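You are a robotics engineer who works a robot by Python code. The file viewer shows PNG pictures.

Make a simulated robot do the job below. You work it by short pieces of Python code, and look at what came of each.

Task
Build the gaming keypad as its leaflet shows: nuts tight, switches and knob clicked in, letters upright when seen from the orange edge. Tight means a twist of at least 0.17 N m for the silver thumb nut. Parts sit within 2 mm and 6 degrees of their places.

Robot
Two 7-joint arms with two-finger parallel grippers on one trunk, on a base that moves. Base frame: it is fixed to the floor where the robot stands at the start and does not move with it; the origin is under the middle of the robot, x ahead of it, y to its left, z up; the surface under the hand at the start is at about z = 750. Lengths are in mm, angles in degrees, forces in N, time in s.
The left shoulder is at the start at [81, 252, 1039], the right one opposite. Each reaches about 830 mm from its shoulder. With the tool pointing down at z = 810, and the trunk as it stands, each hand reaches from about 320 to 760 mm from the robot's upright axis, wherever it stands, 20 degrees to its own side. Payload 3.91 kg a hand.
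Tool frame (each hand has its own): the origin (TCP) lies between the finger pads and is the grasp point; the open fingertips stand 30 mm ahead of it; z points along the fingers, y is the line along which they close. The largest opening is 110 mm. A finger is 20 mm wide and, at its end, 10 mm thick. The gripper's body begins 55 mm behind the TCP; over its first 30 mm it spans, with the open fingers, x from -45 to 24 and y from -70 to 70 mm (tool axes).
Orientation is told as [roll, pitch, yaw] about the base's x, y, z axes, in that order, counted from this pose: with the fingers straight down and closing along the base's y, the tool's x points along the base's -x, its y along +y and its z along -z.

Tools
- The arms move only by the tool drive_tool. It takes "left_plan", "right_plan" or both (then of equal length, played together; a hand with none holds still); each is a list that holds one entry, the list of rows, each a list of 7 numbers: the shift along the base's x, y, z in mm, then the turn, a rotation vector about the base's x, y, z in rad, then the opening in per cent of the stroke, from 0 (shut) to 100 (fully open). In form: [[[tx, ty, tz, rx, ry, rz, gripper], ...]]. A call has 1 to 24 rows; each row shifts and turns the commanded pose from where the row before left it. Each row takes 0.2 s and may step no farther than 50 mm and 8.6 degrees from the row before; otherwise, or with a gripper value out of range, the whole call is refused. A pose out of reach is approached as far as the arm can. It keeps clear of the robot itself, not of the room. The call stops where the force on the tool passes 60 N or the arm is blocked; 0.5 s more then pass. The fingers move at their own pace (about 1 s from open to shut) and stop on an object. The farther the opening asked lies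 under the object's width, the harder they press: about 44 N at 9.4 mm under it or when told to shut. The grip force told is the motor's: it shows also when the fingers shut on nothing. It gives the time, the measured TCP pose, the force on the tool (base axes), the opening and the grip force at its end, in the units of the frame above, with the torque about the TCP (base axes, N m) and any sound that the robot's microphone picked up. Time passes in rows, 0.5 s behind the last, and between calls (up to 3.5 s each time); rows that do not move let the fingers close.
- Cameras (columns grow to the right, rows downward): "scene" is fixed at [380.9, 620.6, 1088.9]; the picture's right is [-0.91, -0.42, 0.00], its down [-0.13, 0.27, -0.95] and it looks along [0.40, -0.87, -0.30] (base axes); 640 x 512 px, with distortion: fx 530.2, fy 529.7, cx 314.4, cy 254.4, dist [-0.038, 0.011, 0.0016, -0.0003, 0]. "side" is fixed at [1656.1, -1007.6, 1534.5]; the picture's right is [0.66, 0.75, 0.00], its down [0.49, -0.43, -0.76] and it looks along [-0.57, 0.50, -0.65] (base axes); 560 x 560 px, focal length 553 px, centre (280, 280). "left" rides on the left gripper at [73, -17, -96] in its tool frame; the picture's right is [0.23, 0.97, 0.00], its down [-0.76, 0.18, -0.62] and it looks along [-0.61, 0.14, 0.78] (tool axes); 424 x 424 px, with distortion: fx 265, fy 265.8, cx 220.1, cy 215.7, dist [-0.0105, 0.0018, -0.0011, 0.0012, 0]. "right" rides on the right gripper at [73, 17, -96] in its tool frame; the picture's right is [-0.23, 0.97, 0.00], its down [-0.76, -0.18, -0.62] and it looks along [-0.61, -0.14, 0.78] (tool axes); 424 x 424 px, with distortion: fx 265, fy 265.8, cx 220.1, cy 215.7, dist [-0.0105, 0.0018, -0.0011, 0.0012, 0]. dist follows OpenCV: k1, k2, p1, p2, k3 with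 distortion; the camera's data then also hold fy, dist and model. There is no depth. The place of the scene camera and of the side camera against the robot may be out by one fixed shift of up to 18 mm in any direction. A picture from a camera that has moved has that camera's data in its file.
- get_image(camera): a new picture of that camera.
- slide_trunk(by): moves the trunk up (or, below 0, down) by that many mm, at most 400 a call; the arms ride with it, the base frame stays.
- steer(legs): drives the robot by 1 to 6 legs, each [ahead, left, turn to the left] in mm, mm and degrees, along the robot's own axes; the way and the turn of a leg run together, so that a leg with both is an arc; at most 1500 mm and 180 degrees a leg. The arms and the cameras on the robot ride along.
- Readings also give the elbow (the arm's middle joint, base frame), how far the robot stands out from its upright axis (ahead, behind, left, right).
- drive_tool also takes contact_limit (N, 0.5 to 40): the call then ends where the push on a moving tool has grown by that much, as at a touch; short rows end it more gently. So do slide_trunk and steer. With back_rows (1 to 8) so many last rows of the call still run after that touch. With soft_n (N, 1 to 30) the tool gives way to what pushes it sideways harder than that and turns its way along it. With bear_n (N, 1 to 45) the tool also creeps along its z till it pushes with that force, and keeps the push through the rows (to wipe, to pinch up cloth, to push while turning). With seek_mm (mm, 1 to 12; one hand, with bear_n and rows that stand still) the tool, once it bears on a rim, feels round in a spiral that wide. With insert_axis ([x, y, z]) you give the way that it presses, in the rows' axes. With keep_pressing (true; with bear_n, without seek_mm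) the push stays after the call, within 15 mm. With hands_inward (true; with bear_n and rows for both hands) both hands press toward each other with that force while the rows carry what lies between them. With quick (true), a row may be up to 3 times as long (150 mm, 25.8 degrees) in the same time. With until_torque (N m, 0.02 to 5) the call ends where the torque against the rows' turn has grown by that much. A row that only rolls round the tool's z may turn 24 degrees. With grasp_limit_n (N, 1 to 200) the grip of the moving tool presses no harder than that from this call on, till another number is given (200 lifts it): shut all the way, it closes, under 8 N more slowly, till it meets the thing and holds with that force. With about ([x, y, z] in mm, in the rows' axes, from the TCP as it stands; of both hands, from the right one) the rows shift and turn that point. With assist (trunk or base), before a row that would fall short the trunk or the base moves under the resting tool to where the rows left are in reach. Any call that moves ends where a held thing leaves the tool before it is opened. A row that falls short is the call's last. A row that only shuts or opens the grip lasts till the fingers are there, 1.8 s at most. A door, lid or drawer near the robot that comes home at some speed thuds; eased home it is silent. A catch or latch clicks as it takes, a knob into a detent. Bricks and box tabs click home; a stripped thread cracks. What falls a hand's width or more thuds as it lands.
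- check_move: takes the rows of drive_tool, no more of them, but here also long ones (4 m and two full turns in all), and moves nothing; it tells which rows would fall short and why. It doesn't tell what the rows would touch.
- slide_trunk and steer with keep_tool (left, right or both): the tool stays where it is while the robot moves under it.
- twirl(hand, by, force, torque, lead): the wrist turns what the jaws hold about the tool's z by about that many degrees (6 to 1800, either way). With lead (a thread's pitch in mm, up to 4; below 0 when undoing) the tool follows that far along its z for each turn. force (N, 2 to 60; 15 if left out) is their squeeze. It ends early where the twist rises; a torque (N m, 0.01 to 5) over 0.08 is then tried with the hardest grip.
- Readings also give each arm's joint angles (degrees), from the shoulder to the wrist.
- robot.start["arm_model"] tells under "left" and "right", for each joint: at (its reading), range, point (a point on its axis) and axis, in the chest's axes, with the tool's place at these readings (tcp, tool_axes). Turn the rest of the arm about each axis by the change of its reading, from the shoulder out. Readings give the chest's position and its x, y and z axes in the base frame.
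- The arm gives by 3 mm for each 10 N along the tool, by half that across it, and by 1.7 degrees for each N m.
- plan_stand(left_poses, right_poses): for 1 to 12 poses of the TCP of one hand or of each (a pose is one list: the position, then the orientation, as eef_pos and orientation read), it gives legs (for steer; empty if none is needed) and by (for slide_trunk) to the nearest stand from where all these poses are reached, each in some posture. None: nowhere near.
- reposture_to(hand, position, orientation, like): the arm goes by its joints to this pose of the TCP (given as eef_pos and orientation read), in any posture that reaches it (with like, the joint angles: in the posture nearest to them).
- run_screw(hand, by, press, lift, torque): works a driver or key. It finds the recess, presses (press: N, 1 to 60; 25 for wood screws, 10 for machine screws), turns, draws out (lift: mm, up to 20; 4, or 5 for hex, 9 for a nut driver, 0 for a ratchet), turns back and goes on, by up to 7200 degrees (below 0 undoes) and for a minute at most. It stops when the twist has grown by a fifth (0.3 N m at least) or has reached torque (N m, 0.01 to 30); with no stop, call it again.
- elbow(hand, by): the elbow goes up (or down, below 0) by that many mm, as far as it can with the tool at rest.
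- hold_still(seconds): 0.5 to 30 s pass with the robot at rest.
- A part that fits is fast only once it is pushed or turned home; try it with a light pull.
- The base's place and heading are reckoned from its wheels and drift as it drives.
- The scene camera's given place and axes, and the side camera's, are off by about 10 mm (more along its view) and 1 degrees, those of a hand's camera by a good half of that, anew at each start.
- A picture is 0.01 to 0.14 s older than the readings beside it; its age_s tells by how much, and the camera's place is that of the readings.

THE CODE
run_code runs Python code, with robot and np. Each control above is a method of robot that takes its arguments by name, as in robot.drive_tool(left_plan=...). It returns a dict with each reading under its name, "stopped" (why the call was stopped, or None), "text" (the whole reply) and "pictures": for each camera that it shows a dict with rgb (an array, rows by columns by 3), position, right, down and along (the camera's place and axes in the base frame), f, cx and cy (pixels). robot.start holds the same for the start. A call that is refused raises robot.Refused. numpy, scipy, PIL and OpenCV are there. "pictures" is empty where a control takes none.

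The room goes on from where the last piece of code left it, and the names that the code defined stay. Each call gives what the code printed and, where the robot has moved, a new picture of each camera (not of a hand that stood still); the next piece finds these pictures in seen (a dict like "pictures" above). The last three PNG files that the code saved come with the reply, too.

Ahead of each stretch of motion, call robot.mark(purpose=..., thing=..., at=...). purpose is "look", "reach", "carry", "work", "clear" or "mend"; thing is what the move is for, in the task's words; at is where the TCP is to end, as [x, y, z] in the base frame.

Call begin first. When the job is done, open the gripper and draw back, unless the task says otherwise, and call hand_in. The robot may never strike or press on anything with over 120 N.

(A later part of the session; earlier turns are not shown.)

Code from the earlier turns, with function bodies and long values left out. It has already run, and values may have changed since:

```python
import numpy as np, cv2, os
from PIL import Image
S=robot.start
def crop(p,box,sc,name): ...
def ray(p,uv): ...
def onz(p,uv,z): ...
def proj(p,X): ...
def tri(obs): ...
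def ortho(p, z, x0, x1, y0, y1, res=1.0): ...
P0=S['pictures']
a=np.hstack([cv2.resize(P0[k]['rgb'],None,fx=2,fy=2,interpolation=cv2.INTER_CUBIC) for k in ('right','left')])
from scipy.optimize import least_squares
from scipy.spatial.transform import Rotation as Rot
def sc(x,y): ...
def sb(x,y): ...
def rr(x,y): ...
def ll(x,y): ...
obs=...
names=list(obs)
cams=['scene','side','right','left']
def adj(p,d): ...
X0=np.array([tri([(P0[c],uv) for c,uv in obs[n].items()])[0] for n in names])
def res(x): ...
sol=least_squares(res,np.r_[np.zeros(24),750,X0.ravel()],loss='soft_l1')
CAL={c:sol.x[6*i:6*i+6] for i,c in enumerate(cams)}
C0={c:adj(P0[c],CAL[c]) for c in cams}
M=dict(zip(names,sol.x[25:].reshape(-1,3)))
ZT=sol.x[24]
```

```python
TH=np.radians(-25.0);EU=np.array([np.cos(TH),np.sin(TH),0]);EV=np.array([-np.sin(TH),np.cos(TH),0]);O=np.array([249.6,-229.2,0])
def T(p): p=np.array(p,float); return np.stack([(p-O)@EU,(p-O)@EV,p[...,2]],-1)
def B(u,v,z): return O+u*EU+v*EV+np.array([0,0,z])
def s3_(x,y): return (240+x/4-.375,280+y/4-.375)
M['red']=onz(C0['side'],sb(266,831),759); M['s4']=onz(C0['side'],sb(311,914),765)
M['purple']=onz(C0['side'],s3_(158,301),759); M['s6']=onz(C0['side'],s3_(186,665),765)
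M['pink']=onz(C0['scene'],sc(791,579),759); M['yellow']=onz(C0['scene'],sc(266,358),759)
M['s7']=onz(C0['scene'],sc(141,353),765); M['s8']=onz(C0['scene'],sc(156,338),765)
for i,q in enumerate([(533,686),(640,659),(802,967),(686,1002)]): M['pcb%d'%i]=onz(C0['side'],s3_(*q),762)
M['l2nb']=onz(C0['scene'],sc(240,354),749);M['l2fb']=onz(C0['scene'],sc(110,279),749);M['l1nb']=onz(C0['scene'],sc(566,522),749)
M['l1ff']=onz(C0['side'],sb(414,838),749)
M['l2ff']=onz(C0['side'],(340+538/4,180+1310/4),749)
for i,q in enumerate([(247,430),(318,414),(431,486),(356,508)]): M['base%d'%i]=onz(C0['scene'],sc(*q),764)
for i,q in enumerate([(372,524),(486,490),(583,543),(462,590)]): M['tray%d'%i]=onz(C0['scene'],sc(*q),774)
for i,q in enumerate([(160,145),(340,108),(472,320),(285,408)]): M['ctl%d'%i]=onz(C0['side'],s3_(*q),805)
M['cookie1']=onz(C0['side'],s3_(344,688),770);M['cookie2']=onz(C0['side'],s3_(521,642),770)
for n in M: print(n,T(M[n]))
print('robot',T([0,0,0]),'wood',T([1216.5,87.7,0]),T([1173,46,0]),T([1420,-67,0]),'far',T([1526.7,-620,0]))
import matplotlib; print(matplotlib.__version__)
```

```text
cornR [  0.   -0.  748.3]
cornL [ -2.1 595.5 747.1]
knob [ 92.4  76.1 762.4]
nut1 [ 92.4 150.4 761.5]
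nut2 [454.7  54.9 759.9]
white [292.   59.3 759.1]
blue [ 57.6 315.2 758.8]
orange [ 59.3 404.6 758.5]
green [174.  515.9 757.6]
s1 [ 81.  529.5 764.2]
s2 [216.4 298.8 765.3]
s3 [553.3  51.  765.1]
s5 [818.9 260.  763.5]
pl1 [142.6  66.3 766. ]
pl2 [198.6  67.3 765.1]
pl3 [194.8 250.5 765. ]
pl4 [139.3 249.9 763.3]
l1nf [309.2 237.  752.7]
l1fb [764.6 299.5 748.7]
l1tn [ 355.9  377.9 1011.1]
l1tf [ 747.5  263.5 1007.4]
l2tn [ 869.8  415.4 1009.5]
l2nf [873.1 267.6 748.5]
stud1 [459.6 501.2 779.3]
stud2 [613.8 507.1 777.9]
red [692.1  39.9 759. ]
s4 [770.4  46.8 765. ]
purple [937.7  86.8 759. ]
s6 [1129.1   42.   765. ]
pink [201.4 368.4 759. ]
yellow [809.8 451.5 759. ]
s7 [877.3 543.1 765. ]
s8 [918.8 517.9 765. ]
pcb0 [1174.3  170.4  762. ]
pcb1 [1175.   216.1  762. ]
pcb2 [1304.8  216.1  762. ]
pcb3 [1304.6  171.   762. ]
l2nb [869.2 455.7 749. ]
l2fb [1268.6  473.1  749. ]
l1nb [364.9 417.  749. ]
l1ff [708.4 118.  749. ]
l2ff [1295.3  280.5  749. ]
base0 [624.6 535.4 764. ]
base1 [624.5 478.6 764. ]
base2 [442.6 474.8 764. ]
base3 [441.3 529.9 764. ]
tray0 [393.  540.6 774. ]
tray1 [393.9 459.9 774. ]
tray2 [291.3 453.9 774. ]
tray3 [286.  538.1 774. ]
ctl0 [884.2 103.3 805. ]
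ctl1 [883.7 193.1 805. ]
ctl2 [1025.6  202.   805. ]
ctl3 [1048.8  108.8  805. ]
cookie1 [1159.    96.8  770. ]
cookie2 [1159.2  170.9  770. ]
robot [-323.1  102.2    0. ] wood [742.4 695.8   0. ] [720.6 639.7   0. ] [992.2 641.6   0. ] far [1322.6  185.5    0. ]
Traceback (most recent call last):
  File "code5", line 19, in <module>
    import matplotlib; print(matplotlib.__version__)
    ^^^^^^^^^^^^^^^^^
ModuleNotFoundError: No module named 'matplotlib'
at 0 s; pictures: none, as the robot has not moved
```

```python
def ony(p,uv,y):
    r=ray(p,uv)[0];o=np.array(p['position']);return o+r*(y-o[1])/r[1]
def a36(x,y): return (x/3.6,y/3.6)
for n,q in dict(hipR=(447,400),kneeR=(625,735),kneeRfront=(668,800),thigh=(520,540),thighfront=(605,590),torsoLow=(540,425),panelBL=(548,388),panelTL=(595,215),toe=(690,1020)).items():
    print(n,[ony(C0['side'],a36(*q),y) for y in(-120,-170,-220)])
print('panel TR',[ony(C0['side'],a36(833,157),y) for y in(100,130,160)], 'BR',[ony(C0['side'],a36(765,318),y) for y in(100,130,160)])
AM=S['arm_model']
def fk(hand,q):
    m=AM[hand];R=np.eye(3);t=np.zeros(3);pts=[]
    for i in range(7):
        p=np.array(m['point'][i]);a=np.array(m['axis'][i]);pts.append(R@p+t)
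        Ri=Rot.from_rotvec(a/np.linalg.norm(a)*np.radians(q[i]-m['at'][i])).as_matrix()
        t=t+R@(p-Ri@p);R=R@Ri
    return R@np.array(m['tcp'])+t,R@np.array(m['tool_axes']).T,pts
R0=np.diag([-1.,1,-1])
def ori2R(o): return Rot.from_euler('xyz',o,degrees=True).as_matrix()@R0
def R2ori(R): return Rot.from_matrix(R@R0.T).as_euler('xyz',degrees=True)
CH=np.array(S['chest axes']).T;CP=np.array(S['chest position'])
for h in('left','right'):
    p,R,pts=fk(h,S[h+'_joint angles']);print(h,CH@p+CP,R2ori(CH@R),[CH@x+CP for x in pts])
for name,poses in dict(base=dict(left_poses=[[*B(533,505,785),0,0,-25]]),pcb=dict(right_poses=[[*B(1240,193,785),0,0,-25]]),pcb2=dict(right_poses=[[*B(1240,193,785),0,0,65]]),s8=dict(left_poses=[[*B(919,518,785),0,0,-115]])).items():
    try:
        r=robot.plan_stand(**poses);print(name,r)
    except Exception as e: print(name,e)
```

```text
hipR [array([-228.9, -120. ,  663. ]), array([-122.8, -170. ,  711.7]), array([ -16.7, -220. ,  760.4])]
kneeR [array([  48. , -120. ,  385.2]), array([ 138.5, -170. ,  449.6]), array([ 229., -220.,  514.])]
kneeRfront [array([ 120. , -120. ,  339.7]), array([ 206.4, -170. ,  406.6]), array([ 292.8, -220. ,  473.6])]
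thigh [array([-117. , -120. ,  546.4]), array([ -17.2, -170. ,  601.7]), array([  82.6, -220. ,  657. ])]
thighfront [array([  48.4, -120. ,  555.7]), array([ 138.9, -170. ,  610.5]), array([ 229.3, -220. ,  665.2])]
torsoLow [array([ -34.4, -120. ,  701.1]), array([  60.7, -170. ,  747.6]), array([ 155.8, -220. ,  794.2])]
panelBL [array([  -7.2, -120. ,  747.3]), array([  86.4, -170. ,  791.3]), array([ 180. , -220. ,  835.2])]
panelTL [array([ 121.1, -120. ,  941.8]), array([ 207.5, -170. ,  974.8]), array([ 293.8, -220. , 1007.8])]
toe [array([ 107.1, -120. ,   27. ]), array([ 194.2, -170. ,  111.6]), array([ 281.4, -220. ,  196.1])]
panel TR [array([168.9, 100. , 956.8]), array([128.7, 130. , 941.3]), array([ 88.5, 160. , 925.9])] BR [array([ 44.2, 100. , 774.6]), array([  0.6, 130. , 754.3]), array([-43. , 160. , 733.9])]
left [ 465.6  192.3 1048.6] [-0.  -0.   0.1] [array([  80.9,  182.3, 1037.9]), array([  80.9,  252.3, 1037.9]), array([ 156.7,  315.7, 1052.2]), array([ 348.9,  442. , 1100. ]), array([ 403.8,  370.9, 1149.6]), array([ 465.6,  192.2, 1238.6]), array([ 465.6,  192.2, 1183.6])]
right [ 337.9 -139.5 1058.1] [-0.1 -0.  -0. ] [array([  80.9, -181.7, 1037.9]), array([  80.9, -251.7, 1037.9]), array([ 163.7, -305.6, 1052.1]), array([ 367.5, -410.3, 1103.5]), array([ 376. , -324.5, 1159.4]), array([ 337.7, -139.3, 1248. ]), array([ 337.8, -139.3, 1193.1])]
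base {'stopped': None, 'text': 'legs: [[450.0, -525.0, 0.0]]\nby: 0.0', 'legs': [[450.0, -525.0, 0.0]], 'by': 0.0, 'pictures': {}}
pcb {'stopped': None, 'text': 'legs: [[825.0, -675.0, 0.0], [0.0, 0.0, 30.0]]\nby: 0.0', 'legs': [[825.0, -675.0, 0.0], [0.0, 0.0, 30.0]], 'by': 0.0, 'pictures': {}}
pcb2 {'stopped': None, 'text': 'legs: [[825.0, -675.0, 0.0], [0.0, 0.0, 30.0]]\nby: 0.0', 'legs': [[825.0, -675.0, 0.0], [0.0, 0.0, 30.0]], 'by': 0.0, 'pictures': {}}
s8 {'stopped': None, 'text': 'legs: [[750.0, -675.0, 0.0], [0.0, 0.0, -15.0]]\nby: 0.0', 'legs': [[750.0, -675.0, 0.0], [0.0, 0.0, -15.0]], 'by': 0.0, 'pictures': {}}
at 0 s; pictures: scene, side
```

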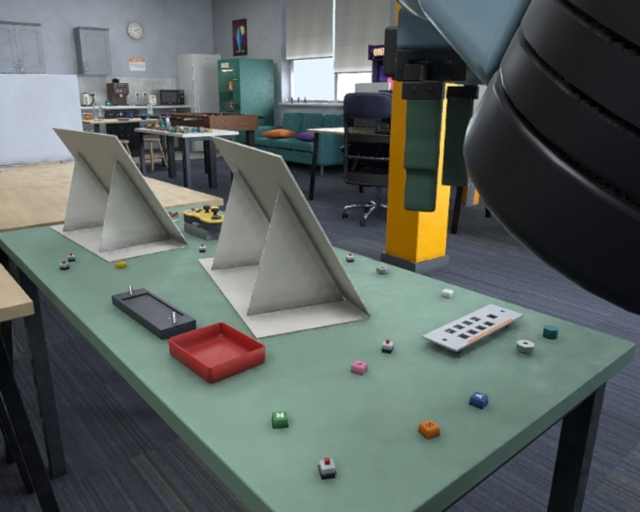

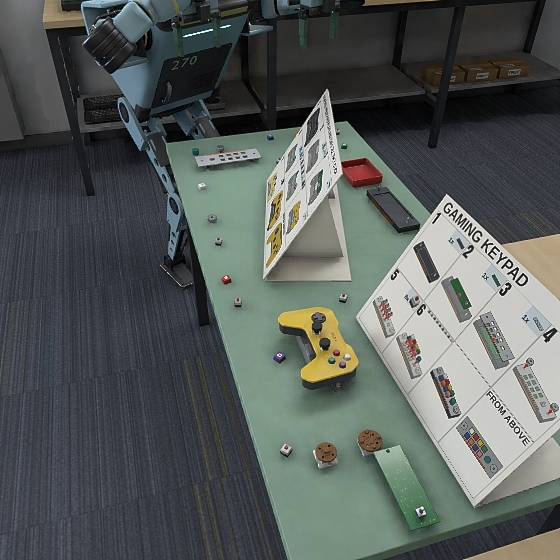

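```python
p0=np.array(S['left_eef_pos'])
for x in (660,690,710,730,760,800,850):
    d=np.array([x,230,783])-p0
    r=robot.check_move(left_plan=[[[*d,0,0,0,80]]])
    print(x,r['text'].replace('\n',' | '))
print(r.keys())
```

```text
660 every row is in reach
690 every row is in reach
710 every row is in reach
730 left hand would fall short: row 1 (row 1: joint 7 at its end (1 is at the shoulder); short by 11.0 mm and 0.0 degrees; the last pose is in reach with the trunk moved by -50.0 mm; with assist the robot looks for a place from which the rows are in reach)
760 left hand would fall short: row 1 (row 1: joint 7 at its end (1 is at the shoulder); short by 49.0 mm and 0.0 degrees; the last pose is in reach with the trunk moved by -200.0 mm; with assist the robot looks for a place from which the rows are in reach)
800 left hand would fall short: row 1 (row 1: joint 7 at its end (1 is at the shoulder); short by 99.0 mm and 0.0 degrees; no clear posture reaches the last pose from here; it does with the base 100.0 mm ahead and 0.0 to the left and the trunk moved by -150.0; with assist the robot looks for a place from which the rows are in reach)
850 left hand would fall short: row 1 (row 1: joint 7 at its end (1 is at the shoulder); short by 156.0 mm and 0.0 degrees; no clear posture reaches the last pose from here; it does with the base 200.0 mm ahead and 0.0 to the left; with assist the robot looks for a place from which the rows are in reach)
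dict_keys(['stopped', 'text', 'left hand would fall short', 'pictures'])
at 0 s; pictures: scene, side
```

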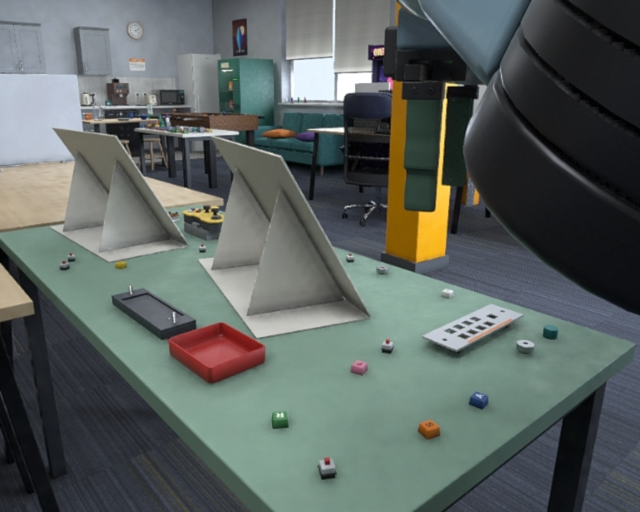

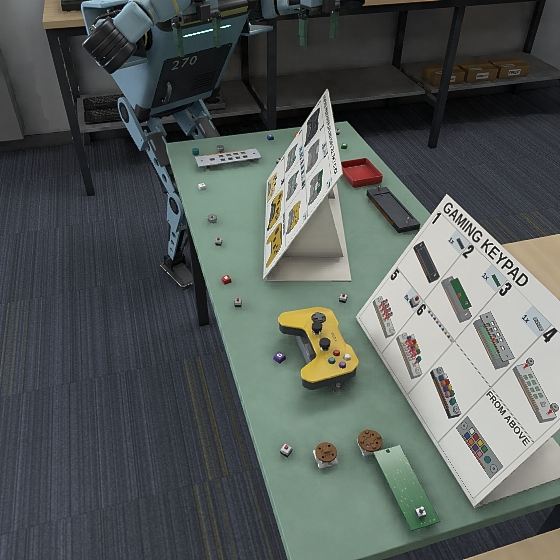

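```python
def ik(hand,pos,R,q0,CH=CH,CP=CP,w=0.02):
    rg=np.array(AM[hand]['range'],float);lo=rg[:,0]+2;hi=rg[:,1]-2
    pt=CH.T@(np.array(pos)-CP);Rt=CH.T@R
    q0=np.clip(q0,lo+.1,hi-.1)
    def f(q):
        p,Rr,_=fk(hand,q)
        return np.r_[p-pt,200*Rot.from_matrix(Rr@Rt.T).as_rotvec(),w*(q-q0)]
    s=least_squares(f,q0,bounds=(lo,hi),max_nfev=60)
    return s.x,np.linalg.norm(s.fun[:6])
for hand,sg in(('left',1),('right',-1)):
  for pos in([400,150*sg,785],[400,-100*sg,785],[550,200*sg,785],[680,230*sg,785],[400,650*sg,785]):
    q,e=ik(hand,pos,ori2R([0,0,-60*sg]),np.array(S[hand+'_joint angles']))
    el=CH@fk(hand,q)[2][3]+CP
    print(hand,pos,'yaw',-60*sg,q,round(e,1),'elbow',el)
q,e=ik('left',[400,150,785],ori2R([0,0,-30]),np.array(S['left_joint angles']));print(q,e)
q,e=ik('right',[400,-150,785],ori2R([0,0,30]),np.array(S['right_joint angles']));print(q,e)
```

```text
left [400, 150, 785] yaw -60 [ 110.9   42.1  -88.3  126.8 -101.6   90.2 -155.4] 0.0 elbow [341.7 452.9 980. ]
left [400, -100, 785] yaw -60 [ 114.5   -2.4  -91.9   94.3  -99.2   89.2 -143.1] 0.0 elbow [407.7 208.3 984.2]
left [550, 200, 785] yaw -60 [ 135.8   35.6 -117.8  101.6  -90.    67.9 -170. ] 30.0 elbow [ 363.4  424.5 1084.6]
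left [680, 230, 785] yaw -60 [ 138.8   25.6 -129.5   82.5  -90.    55.2 -170. ] 84.1 elbow [ 385.2  375.2 1100.9]
left [400, 650, 785] yaw -60 [ -15.5  145.   -39.7   84.6 -162.   -40.  -124. ] 1.3 elbow [ 293.6  459.  1191.8]
right [400, -150, 785] yaw 60 [ 109.8   42.1  -87.   126.9 -102.    91.1 -155.7] 0.0 elbow [ 340.3 -452.8  975.6]
right [400, 100, 785] yaw 60 [ 115.7   -2.4  -93.1   94.5  -98.1   87.9 -142.8] 0.0 elbow [ 408.7 -208.1  990.5]
right [550, -200, 785] yaw 60 [ 135.9   35.7 -117.9  101.7  -90.1   67.9 -170. ] 30.1 elbow [ 363.1 -424.2 1084.8]
right [680, -230, 785] yaw 60 [ 138.9   25.6 -129.6   82.6  -90.    55.1 -170. ] 84.2 elbow [ 385.  -374.8 1101. ]
right [400, -650, 785] yaw 60 [ -15.5  145.   -39.7   84.5 -162.   -40.1 -124. ] 1.0 elbow [ 293.8 -458.2 1191.5]
[ 109.4   42.   -86.6  126.8 -102.1   91.4 -125.7] 0.007681688876508743
[ 108.2   42.1  -85.3  126.9 -102.5   92.3 -125.9] 0.010502560504670041
at 0 s; pictures: none, as the robot has not moved
```

```python
import pickle,time
st=dict(S); LOG=[]
GR={'left':100.,'right':100.}
def upd(r,tag=''):
    for k,v in r.items():
        if k not in('pictures',): st[k]=v
    LOG.append((tag,r)); return r
def Rz(a): return Rot.from_euler('z',a,degrees=True).as_matrix()
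def head(): return st['robot x, y, heading'][2]
def pos(h): return np.array(st[h+'_eef_pos'],float)
def Rof(h): return ori2R(st[h+'_orientation'])
def mkR(yaw,tilt=(0,0,0)): return Rot.from_rotvec(np.radians(np.array(tilt,float))).as_matrix()@Rz(yaw)@R0
def yawtilt(h):
    R=Rof(h);z=R[:,2];d=np.array([0,0,-1.]);ax=np.cross(d,z);s=np.linalg.norm(ax)
    t=ax/s*np.arctan2(s,d@z) if s>1e-9 else np.zeros(3)
    Q=Rot.from_rotvec(-t).as_matrix()@R@R0.T;y=np.degrees(np.arctan2(Q[1,0],Q[0,0]))
    q7=st[h+'_joint angles'][6];ref=head()+(q7+115)*(1 if h=='left' else -1)
    return y+360*np.round((ref-y)/360),np.degrees(t)
def plan(h,way,n=None,vmax=45.,wmax=8.2,blend=0.5,ease=True):
    """way: list of dict(p,yaw,tilt,g[mm]); smooth path with rounded corners; returns rows"""
    y,t=yawtilt(h);cur=np.r_[pos(h),y,t,GR[h]];K=[cur]
    for w in way:
        k=K[-1].copy()
        if 'p' in w:k[:3]=w['p']
        if 'd' in w:k[:3]=k[:3]+np.array(w['d'])
        if 'yaw' in w:k[3]=w['yaw']
        if 'tilt' in w:k[4:7]=w['tilt']
        if 'g' in w:k[7]=w['g']/1.1
        K.append(k)
    cost=lambda a,b:max(np.linalg.norm(b[:3]-a[:3])/vmax,np.linalg.norm(b[3:7]-a[3:7])/wmax,1e-4)
    pts=[K[0]]
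    for i in range(1,len(K)-1):
        la=np.linalg.norm(K[i][:3]-K[i-1][:3])+1e-6;lb=np.linalg.norm(K[i+1][:3]-K[i][:3])+1e-6
        r=min(blend*la,blend*lb,way[i-1].get('r',60))
        a=K[i]+(K[i-1]-K[i])*r/la;b=K[i]+(K[i+1]-K[i])*r/lb
        for s in np.linspace(0,1,9): pts.append((1-s)**2*a+2*s*(1-s)*K[i]+s*s*b)
    pts.append(K[-1]);pts=np.array(pts)
    c=np.r_[0,np.cumsum([cost(a,b) for a,b in zip(pts[:-1],pts[1:])])];L=c[-1]
    def prof(n):
        w=np.ones(n)
        if ease and n>=3: w[0]=.5;w[-1]=.35
        if ease and n>=6: w[-2]=.7
        return w/w.sum()
    m=1
    while (prof(m)*L).max()>1.0001:m+=1
    n=max(m,n or 0);s=np.r_[0,np.cumsum(prof(n))]*L
    Q=np.array([np.interp(s,c,pts[:,j]) for j in range(8)]).T
    rows=[]
    for a,b in zip(Q[:-1],Q[1:]):
        rv=Rot.from_matrix(mkR(b[3],b[4:7])@mkR(a[3],a[4:7]).T).as_rotvec()
        rows.append([*map(float,b[:3]-a[:3]),*map(float,rv),float(np.clip(b[7],0,100))])
    return rows
def drive(rows,tag='',**kw):
    n=len(next(iter(rows.values())));parts=int(np.ceil(n/24));ed=np.linspace(0,n,parts+1).round().astype(int)
    for a,b in zip(ed[:-1],ed[1:]):
        r=upd(robot.drive_tool(**{h+'_plan':[v[a:b]] for h,v in rows.items()},**kw),tag)
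        for h,v in rows.items(): GR[h]=v[b-1][6]
        if r['stopped']: print('STOPPED:',r['stopped']);break
    return r
def go(h,way,tag='',n=None,vmax=45.,wmax=8.2,blend=.5,ease=True,**kw): return drive({h:plan(h,way,n,vmax,wmax,blend,ease)},tag,**kw)
def go2(wl,wr,tag='',vmax=45.,**kw):
    n=max(len(plan('left',wl,None,vmax)),len(plan('right',wr,None,vmax)))
    return drive({'left':plan('left',wl,n,vmax),'right':plan('right',wr,n,vmax)},tag,**kw)
def chk(h,way,**kw):
    rows=plan(h,way,**kw)
    while len(rows)>24:
        out=[]
        for i in range(0,len(rows),2):
            a=np.array(rows[i:i+2]);R=Rot.identity()
            for x in a:R=Rot.from_rotvec(x[3:6])*R
            out.append([*map(float,a[:,:3].sum(0)),*map(float,R.as_rotvec()),float(a[-1,6])])
        rows=out
    return robot.check_move(**{h+'_plan':[rows]})['text']
def show(h):
    y,t=yawtilt(h)
    print(h,'uvz',T(pos(h)),'yaw %.1f'%y,'tilt',t[:2],'F',st[h+'_force'],'Tq',st[h+'_ft_torque'],'gap',st[h+'_finger_gap'],'grip',st[h+'_grip_force'],'q',st[h+'_joint angles'],'elbow',T(st[h+'_elbow']))
def where(): x,y,a=st['robot x, y, heading'];print('robot uv',T([x,y,0])[:2],'heading',a,'chest',st['chest position'],'out',st['stands out'])
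def legs_to(wps,arc=True):
    x,y,a=st['robot x, y, heading'];p=np.array([x,y]);out=[]
    for u,v,b in wps:
        q=B(u,v,0)[:2];d=Rz(-a)[:2,:2]@(q-p);th=np.radians(b-a)
        if arc and abs(th)>1e-4:
            V=np.array([[np.sin(th),-(1-np.cos(th))],[1-np.cos(th),np.sin(th)]])/th;d=np.linalg.solve(V,d)
        out.append([float(d[0]),float(d[1]),float(b-a)]);p=q;a=b
    return out
def mark(purpose,thing,at): robot.mark(purpose=purpose,thing=thing,at=[float(x) for x in at])
mark('reach','keypad base',B(525,505,782))
lg=legs_to([(-165,270,-25)]);print(lg)
r=upd(robot.steer(legs=lg),'steer');print(r['text']);where()
```

```text
[[193.30400082522783, 130.6309288996817, -24.9]]
time_s: 6.0
left_eef_pos: [659.1, 106.1, 1048.8]
left_orientation: [0.1, 0.1, -18.4]
left_force: [-0.3, 0.3, -0.5]
left_ft_torque: [-0.01, -0.01, 0.0]
left_finger_gap: 110.1
left_grip_force: 0.0
left_joint angles: [134.3, 39.4, -67.9, 104.9, -73.2, 115.2, -109.0]
left_elbow: [626.6, 381.7, 1102.0]
right_eef_pos: [432.9, -167.0, 1057.5]
right_orientation: [0.0, 0.0, -18.3]
right_force: [-0.5, -1.3, 0.2]
right_ft_torque: [-0.02, 0.01, 0.01]
right_finger_gap: 109.8
right_grip_force: 0.1
right_joint angles: [133.3, 32.7, -56.8, 124.8, -58.9, 115.2, -78.3]
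right_elbow: [375.1, -434.0, 1100.7]
trunk travel left (down, up): [-300.0, 214.0]
robot x, y, heading: [155.4, 73.7, -18.5]
stands out: [513.0, 316.0, 516.0, 486.0]
chest position: [217.0, 51.9, 1050.2]
chest axes: [[0.7902, -0.263, -0.5536], [0.3158, 0.9488, 0.0], [0.5253, -0.1748, 0.8328]]
stops so far: 1
stopped in leg 1: the robot was blocked (the scanner: something stands in the base's way); the commanded pose is now the measured one
robot uv [-213.4  234.7] heading -18.5 chest [217.0, 51.9, 1050.2] out [513.0, 316.0, 516.0, 486.0]
at 6 s; pictures: scene, right, left, side
```

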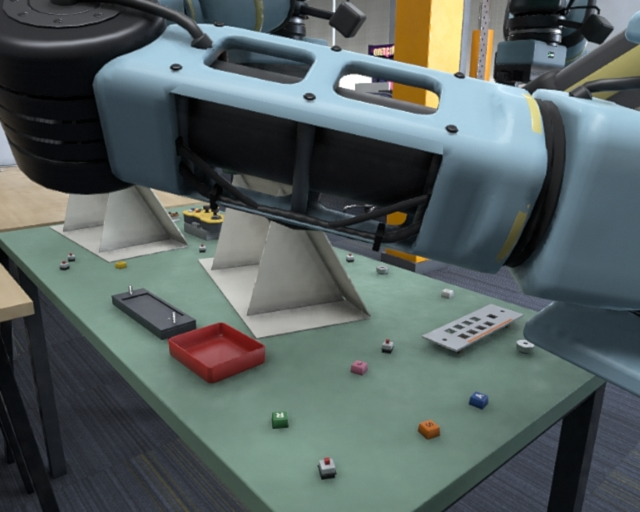

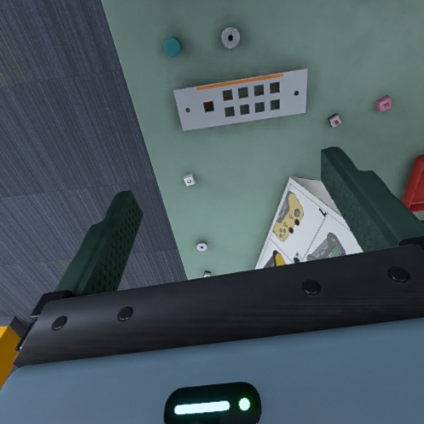

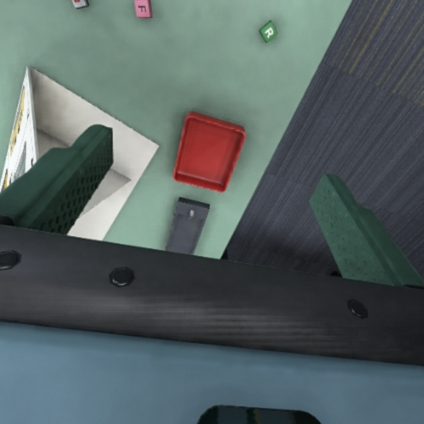

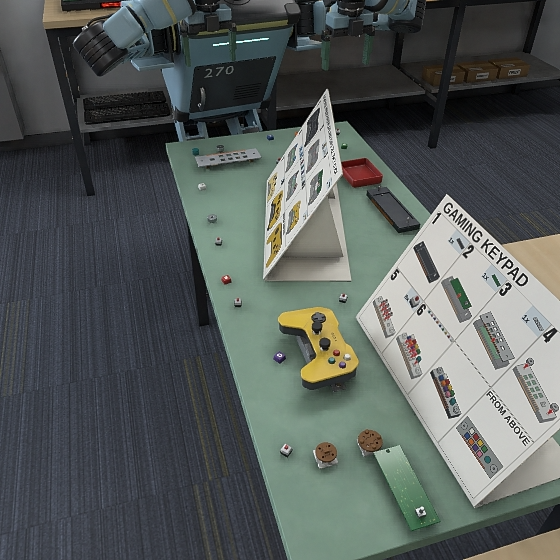

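```python
def Rc(p): return np.array([p['right'],p['down'],p['along']])
HC={h:np.r_[Rc(P0[h])@CAL[h][:3],Rc(P0[h])@CAL[h][3:]] for h in('left','right')}
def cal(p,h,d=None):
    if h in('scene','side'): return adj(p,CAL[h])
    d=HC[h] if d is None else d;R=Rc(p)
    return adj(p,np.r_[R.T@d[:3],R.T@d[3:6]])
def orthoT(p,z,u0,u1,v0,v1,res,grid=10):
    # picture: right = +u, up = +v (as seen from the table's right side)
    us=np.arange(u0,u1,res);vs=np.arange(v1,v0,-res);U,V=np.meshgrid(us,vs)
    P=O+U.reshape(-1,1)*EU+V.reshape(-1,1)*EV+np.array([0,0,z])
    im=sample(p,P,U.shape)
    if grid:
        for u in range(int(np.ceil(u0/grid))*grid,int(u1),grid):
            c=int(round((u-u0)/res));cv2.line(im,(c,0),(c,8),(255,255,0),1);cv2.putText(im,str(u),(c-12,20),0,.35,(255,255,0),1)
        for v in range(int(np.ceil(v0/grid))*grid,int(v1),grid):
            c=int(round((v1-v)/res));cv2.line(im,(0,c),(8,c),(255,255,0),1);cv2.putText(im,str(v),(10,c+4),0,.35,(255,255,0),1)
    return im
def fproj(p,P):
    c=(np.asarray(P,float).reshape(-1,3)-np.array(p['position']))@Rc(p).T
    a=c[:,0]/c[:,2];b=c[:,1]/c[:,2]
    k1,k2,p1,p2,k3=p.get('dist',np.zeros(5));r2=a*a+b*b;f=1+k1*r2+k2*r2*r2
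    u=p['f']*(a*f+2*p1*a*b+p2*(r2+2*a*a))+p['cx'];v=p.get('fy',p['f'])*(b*f+p1*(r2+2*b*b)+2*p2*a*b)+p['cy']
    u[c[:,2]<=0]=-100
    return np.c_[u,v]
def sample(p,P,shape):
    q=fproj(p,P).astype(np.float32)
    return cv2.remap(p['rgb'],q[:,0].reshape(shape),q[:,1].reshape(shape),cv2.INTER_CUBIC)
def save(im,n): Image.fromarray(im).save(n)
PIC={'n1':dict(seen)}
save(orthoT(cal(seen['left'],'left'),762,130,680,270,620,.5,50),'a.png')
save(orthoT(cal(seen['right'],'right'),764,60,330,20,400,.4,20),'b.png')
TL=-25*EV
way=[dict(p=B(380,525,950),yaw=95,tilt=TL*.6,g=95),dict(p=B(478,505,855),yaw=155,tilt=TL,g=85)]
print(chk('left',way+[dict(p=B(512,505,782))]))
```

```text
every row is in reach
at 6 s; pictures: scene, side, a.png, b.png
```

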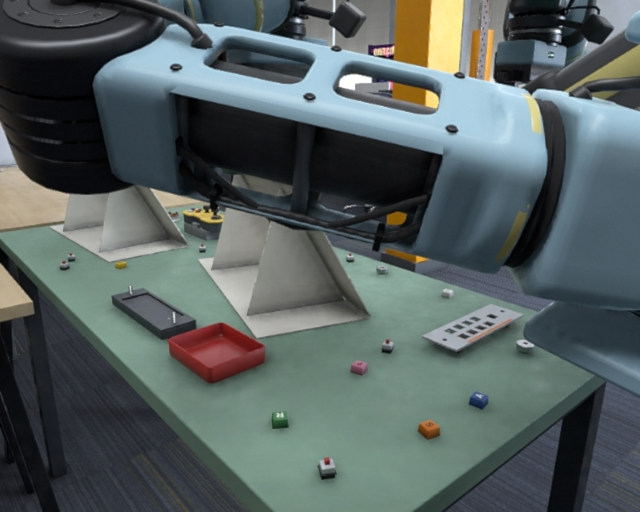

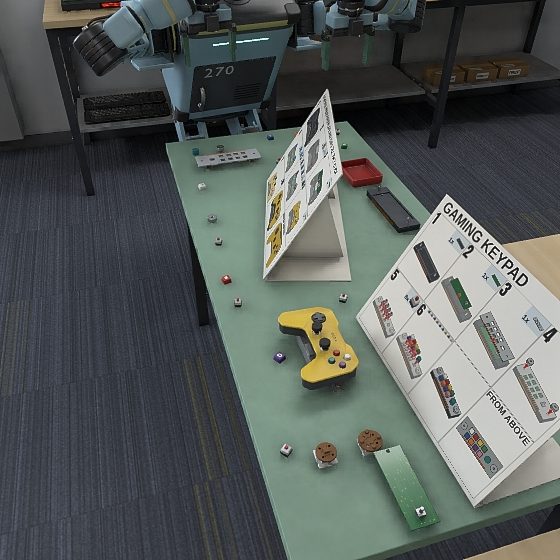

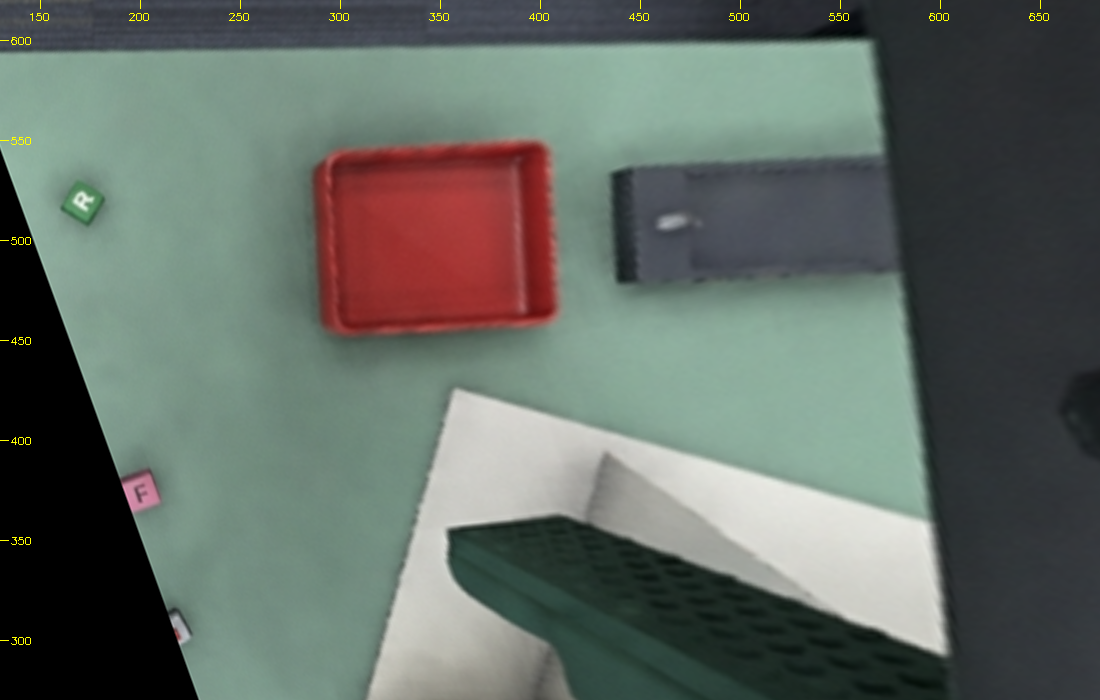

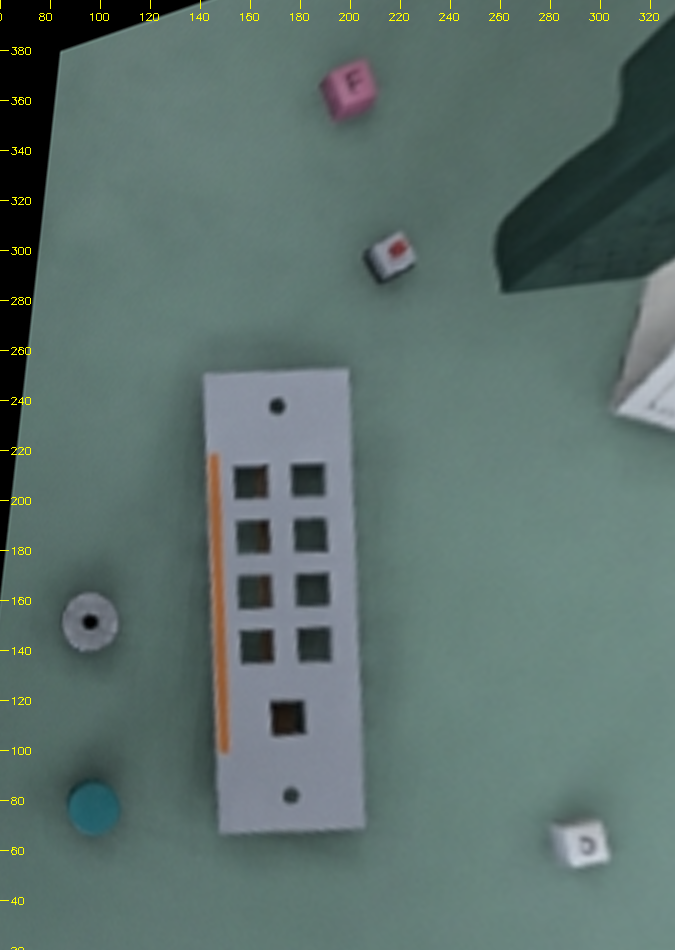

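```python
EVb=Rz(2.5)@EV;TL=-25*EVb
mark('reach','keypad base',B(512,510,782))
way=[dict(p=B(380,528,955),yaw=95,tilt=TL*.6,g=95),dict(p=B(478,508,855),yaw=157.5,tilt=TL,g=85)]
r=go('left',way,'pre base');show('left');where()
PIC['base_pre']=r['pictures']
save(orthoT(cal(r['pictures']['left'],'left'),764,400,650,440,580,.2,10),'a.png')
```

```text
left uvz [478.9 508.7 855.6] yaw 157.4 tilt [ -9.3 -23. ] F [0.0, 0.0, -0.2] Tq [0.03, -0.01, 0.01] gap 85.0 grip 0.0 q [124.9, 28.2, -94.1, 70.3, -104.1, 67.8, 41.5] elbow [ 129.8  660.5 1043.7]
robot uv [-213.4  234.7] heading -18.5 chest [218.7, 51.8, 1050.0] out [760.0, 316.0, 453.0, 486.0]
Traceback (most recent call last):
  File "code11", line 6, in <module>
    save(orthoT(cal(r['pictures']['left'],'left'),764,400,650,440,580,.2,10),'a.png')
                    ~~~~~~~~~~~~~^^^^^^^^
KeyError: 'left'
at 11 s; pictures: scene, left, side
```

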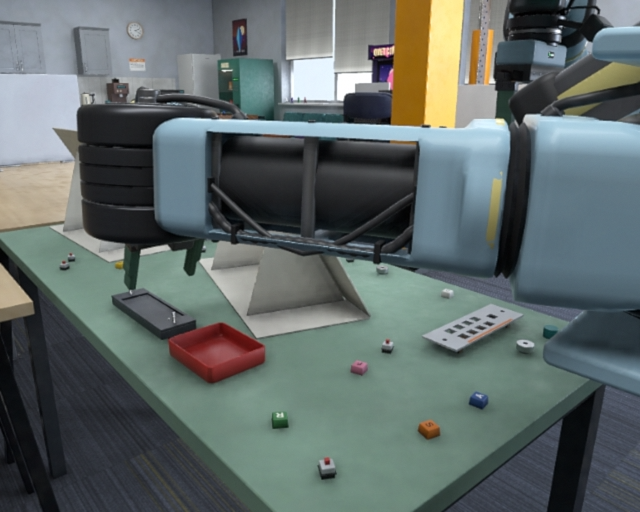

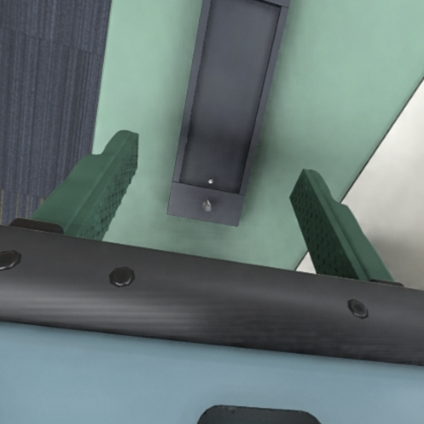

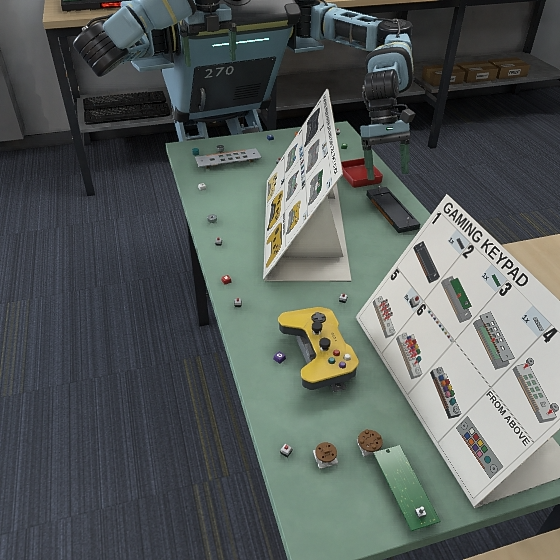

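```python
def grab(c,n=1):
    ps=[robot.get_image(camera=c)['pictures'][c] for _ in range(n)]
    p=dict(ps[-1])
    if n>1:p['rgb']=np.mean([q['rgb'] for q in ps],0).round().astype(np.uint8)
    if c in('left','right'): p['tcp']=pos(c);p['R']=Rof(c);p['hand']=c
    return p
t0=time.time();g=robot.get_image(camera='left');print(time.time()-t0,g.keys(),g['text'])
p=grab('left',3);PIC['base_pre']=p
save(orthoT(cal(p,'left'),764,400,650,440,580,.2,10),'a.png')
crop(p,(140,0,320,240),5,'b.png')
```

```text
1.2212471961975098 dict_keys(['stopped', 'text', 'taken', 'pictures']) taken
at 11 s; pictures: a.png, b.png
```

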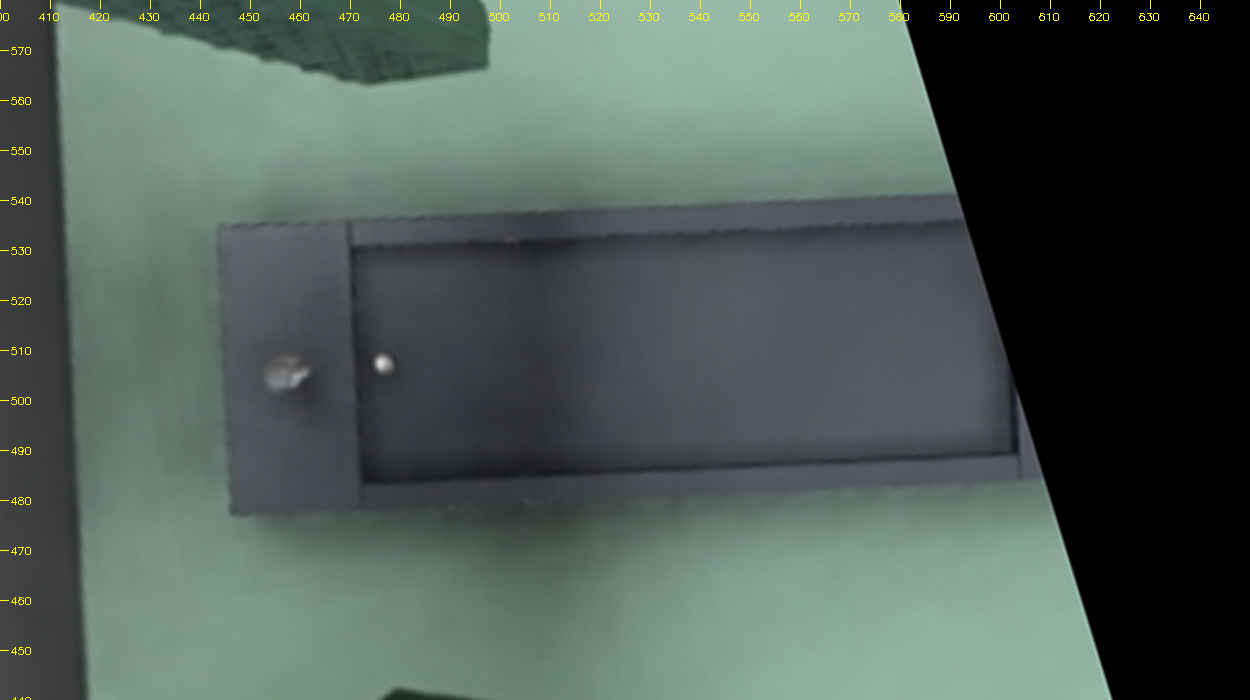

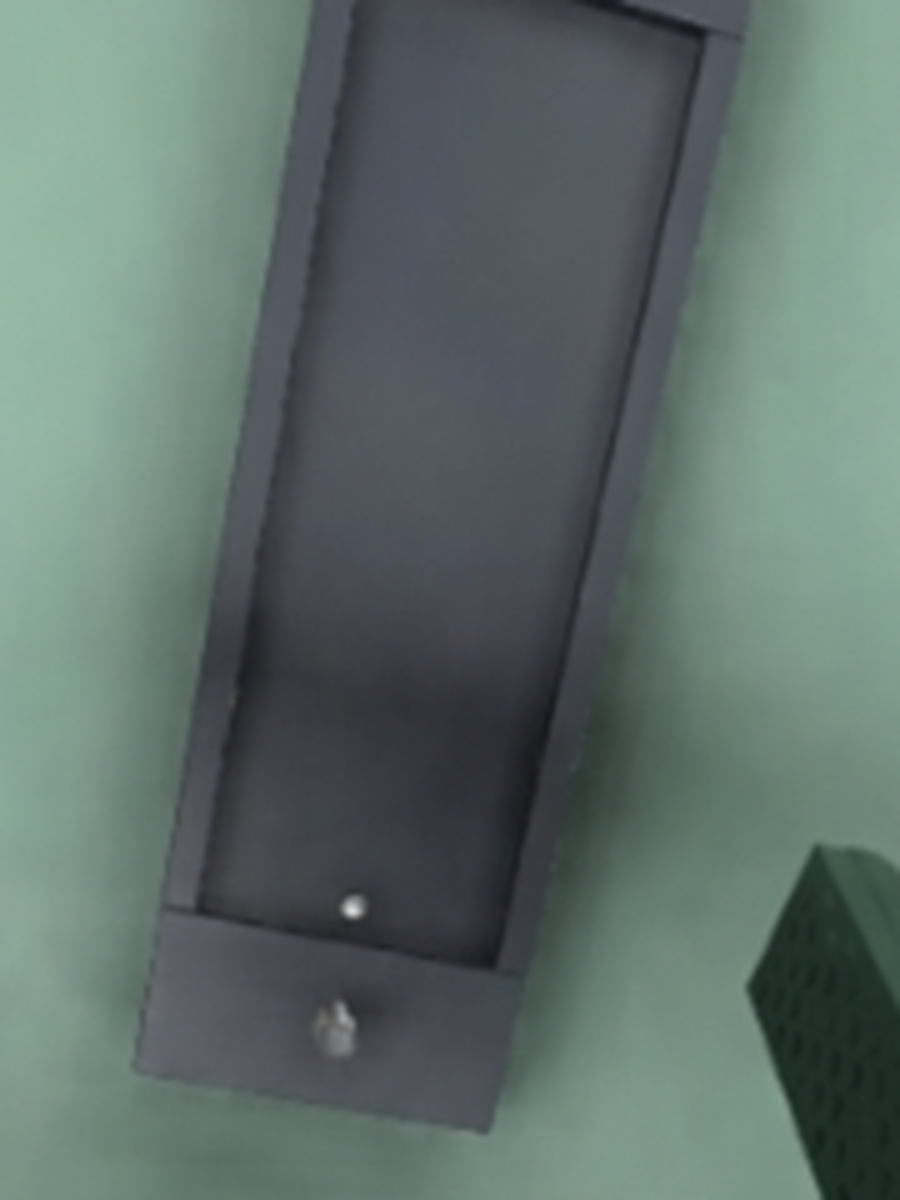

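```python
r=go('left',[dict(p=B(519,509.6,783),g=76)],'base down',vmax=25);show('left')
def grip(h,mm,tag='grip',**kw): return drive({h:[[0,0,0,0,0,0,float(mm/1.1)]]},tag,**kw)
PIC['base_at']=grab('left',2)
r=grip('left',0);show('left')
PIC['base_grip']=grab('left',2)
mark('carry','keypad base',B(335,140,783))
r=go('left',[dict(d=[0,0,25])],'base lift',vmax=15,contact_limit=15);show('left');print(r['text'])
```

```text
left uvz [518.9 509.5 782. ] yaw 157.4 tilt [ -9.5 -22.8] F [0.3, -0.9, -0.3] Tq [0.02, 0.01, -0.02] gap 76.2 grip 0.1 q [117.4, 18.7, -93.8, 50.3, -103.8, 60.2, 31.9] elbow [ 151.7  609.6 1002.3]
left uvz [518.4 509.3 781.9] yaw 157.4 tilt [ -9.5 -22.9] F [1.2, -0.3, -0.1] Tq [0.04, 0.28, 0.07] gap 57.9 grip 44.0 q [117.4, 18.9, -93.9, 50.7, -104.0, 60.1, 32.2] elbow [150.9 608.3 998.6]
left uvz [518.1 510.2 808.1] yaw 157.4 tilt [ -9.4 -22.8] F [-0.4, 0.6, -5.3] Tq [0.07, 0.09, 0.0] gap 57.9 grip 44.4 q [119.5, 19.5, -93.2, 52.0, -103.2, 62.7, 32.1] elbow [ 151.6  613.9 1013.7]
time_s: 15.2
left_eef_pos: [934.8, 14.2, 808.1]
left_orientation: [-0.1, 24.6, 157.4]
left_force: [-0.4, 0.6, -5.3]
left_ft_torque: [0.07, 0.09, 0.0]
left_finger_gap: 57.9
left_grip_force: 44.4
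left_joint angles: [119.5, 19.5, -93.2, 52.0, -103.2, 62.7, 32.1]
left_elbow: [646.4, 263.1, 1013.7]
right_eef_pos: [433.3, -167.0, 1057.4]
right_orientation: [0.0, 0.0, -18.3]
right_force: [0.7, 0.7, -0.3]
right_ft_torque: [-0.01, 0.0, -0.06]
right_finger_gap: 109.8
right_grip_force: 0.1
right_joint angles: [133.4, 32.6, -56.7, 124.7, -58.8, 115.2, -78.3]
right_elbow: [378.6, -435.1, 1104.2]
left joints allow a turn about the tool's z of: [200.0, -140.0]
trunk travel left (down, up): [-300.0, 214.0]
robot x, y, heading: [155.4, 73.7, -18.5]
stands out: [801.0, 316.0, 404.0, 486.0]
chest position: [219.1, 51.7, 1050.0]
chest axes: [[0.7894, -0.2628, -0.5547], [0.3158, 0.9488, -0.0001], [0.5264, -0.1751, 0.832]]
stops so far: 1
at 15 s; pictures: scene, left, side
```

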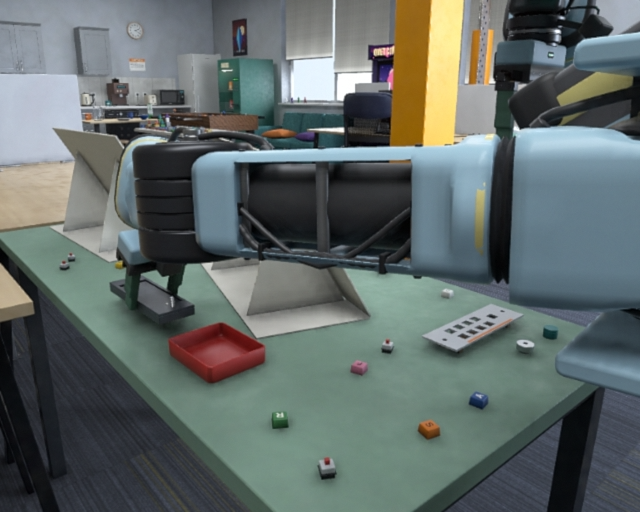

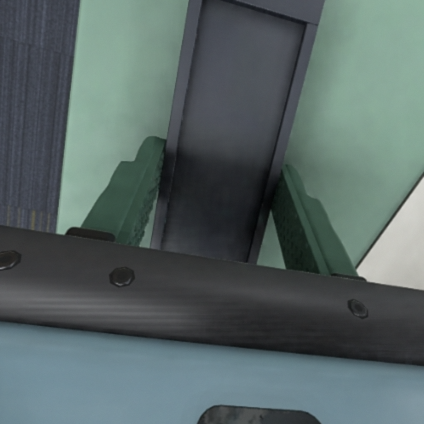

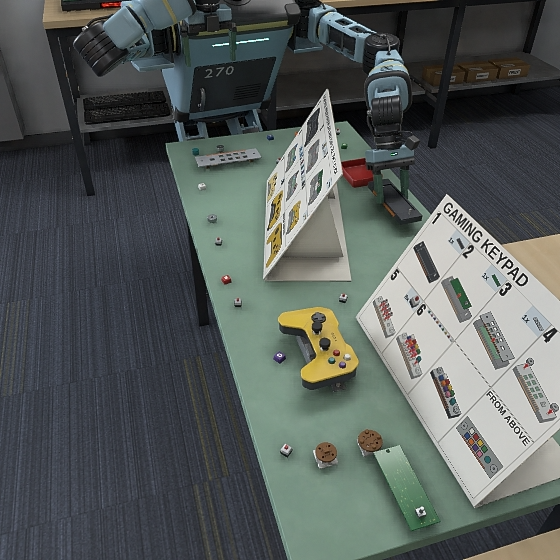

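```python
def rel(ua,va,hd,u,v,z):
    d=Rz(-hd)@(B(u,v,0)-B(ua,va,0));return [d[0],d[1],z]
def ikbest(h,p,yaw,tilt=(0,0,0)):
    best=None
    for q0 in([110,20,-90,90,-100,80,-40],[60,60,-70,60,-100,60,0],[120,-10,-100,80,-100,70,-60]):
        q,e=ik(h,p,mkR(yaw,tilt),np.array(q0,float))
        if best is None or e<best[1]-.5:best=(q,e)
    return best
for ua in(480,530):
    for h,nm,t,yaws in[('right','enc',(1285,193,795),(-90,-180)),('right','pcbc',(1240,193,795),(-90,)),('right','encW',(390,133,795),(0,-90,-180)),('right','key1',(293,122,800),(0,-90,-180)),('left','key4',(359,122,800),(0,90,180)),('left','nut1',(95,151,785),(0,90))]:
        p=rel(ua,-232,65,*t)
        for y in yaws:
            q,e=ikbest(h,p,y);print(ua,h,nm,np.array(p),y,q.round(),round(e,1),'elbow',CH@fk(h,q)[2][3]+CP)
a=np.hstack([PIC['base_grip']['rgb'],seen['left']['rgb']]);save(cv2.resize(a,None,fx=1.6,fy=1.6),'a.png')
```

```text
480 right enc [ 425. -805.  795.] -90 [ 114.   63.  -84.   11.  -88.   84. -142.] 8.0 elbow [ 256.4 -534.7 1010.7]
480 right enc [ 425. -805.  795.] -180 [116.  63. -95.  11. -79.  83. -53.] 8.0 elbow [ 256.5 -534.6 1010.7]
480 right pcbc [ 425. -760.  795.] -90 [ 111.   77.  -84.   44.  -88.   84. -123.] 0.0 elbow [ 185.3 -568.4 1017.8]
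480 right encW [365.  90. 795.] 0 [117.  -1. -93. 103. -97.  88. -76.] 0.0 elbow [ 410.5 -214.9  998.3]
480 right encW [365.  90. 795.] -90 [ 113.   -1.  -90.  103. -100.   92.   13.] 0.0 elbow [ 407.4 -215.6  977.3]
480 right encW [365.  90. 795.] -180 [ 102.   -2.  -81.  103. -109.  104.  100.] 0.0 elbow [ 391.4 -210.9  921.8]
480 right key1 [354. 187. 800.] 0 [117. -18. -92.  83. -97.  89. -79.] 0.0 elbow [ 385.4 -119.9  998.9]
480 right key1 [354. 187. 800.] -90 [ 113.  -18.  -90.   83. -100.   92.   11.] 0.0 elbow [ 383.2 -120.2  983.8]
480 right key1 [354. 187. 800.] -180 [ 104.  -19.  -82.   83. -111.  102.   98.] 0.0 elbow [ 370.1 -116.9  938.9]
480 left key4 [354. 121. 800.] 0 [118.  37. -94. 134. -99.  88. -83.] 0.0 elbow [ 363.   428.9 1007.9]
480 left key4 [354. 121. 800.] 90 [ 113.   37.  -90.  134. -100.   92.    6.] 0.0 elbow [359.5 429.6 986.8]
480 left key4 [354. 121. 800.] 180 [ 106.   37.  -83.  134. -102.   97.   95.] 0.0 elbow [353.5 427.9 957.4]
480 left nut1 [383. 385. 785.] 0 [ 112.   83.  -90.  128.  -98.   82. -135.] 0.0 elbow [ 148.4  579.3 1023.8]
480 left nut1 [383. 385. 785.] 90 [111.  83. -89. 128. -98.  82. -45.] 0.0 elbow [ 148.2  579.3 1023.3]
530 right enc [ 425. -755.  795.] -90 [ 111.   78.  -84.   46.  -87.   83. -121.] 0.0 elbow [ 180.2 -570.1 1018.8]
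530 right enc [ 425. -755.  795.] -180 [111.  78. -85.  46. -87.  83. -31.] 0.0 elbow [ 180.3 -570.1 1019.1]
530 right pcbc [ 425. -710.  795.] -90 [ 112.   83.  -86.   64.  -88.   82. -110.] 0.0 elbow [ 148.7 -578.6 1025.6]
530 right encW [365. 140. 795.] 0 [117. -10. -93.  92. -97.  88. -78.] 0.0 elbow [ 401.2 -166.2  997.1]
530 right encW [365. 140. 795.] -90 [ 113.  -10.  -90.   92. -100.   92.   12.] 0.0 elbow [ 398.5 -166.7  978.9]
530 right encW [365. 140. 795.] -180 [ 103.  -10.  -81.   92. -111.  103.   99.] 0.0 elbow [ 383.  -162.5  926.7]
530 right key1 [354. 237. 800.] 0 [ 114.  -21.  -90.   78. -100.   87.  -81.] 24.4 elbow [ 376.1 -104.4  985.6]
530 right key1 [354. 237. 800.] -90 [ 114.  -21.  -90.   78. -100.   87.    9.] 24.4 elbow [ 376.1 -104.4  985.6]
530 right key1 [354. 237. 800.] -180 [ 114.  -21.  -90.   78. -100.   87.   99.] 24.4 elbow [ 376.1 -104.4  985.5]
530 left key4 [354. 171. 800.] 0 [118.  48. -94. 137. -99.  87. -90.] 0.0 elbow [ 326.   477.6 1009.7]
530 left key4 [354. 171. 800.] 90 [ 113.   48.  -89.  137. -100.   90.   -0.] 0.0 elbow [323.1 478.  992.8]
530 left key4 [354. 171. 800.] 180 [ 107.   47.  -83.  137. -101.   95.   89.] 0.0 elbow [319.1 477.1 971.6]
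530 left nut1 [383. 435. 785.] 0 [ 111.   89.  -89.  123.  -97.   80. -145.] 0.0 elbow [ 118.6  584.2 1029.9]
530 left nut1 [383. 435. 785.] 90 [111.  89. -89. 123. -97.  80. -55.] 0.0 elbow [ 118.6  584.2 1029.9]
at 15 s; pictures: a.png
```

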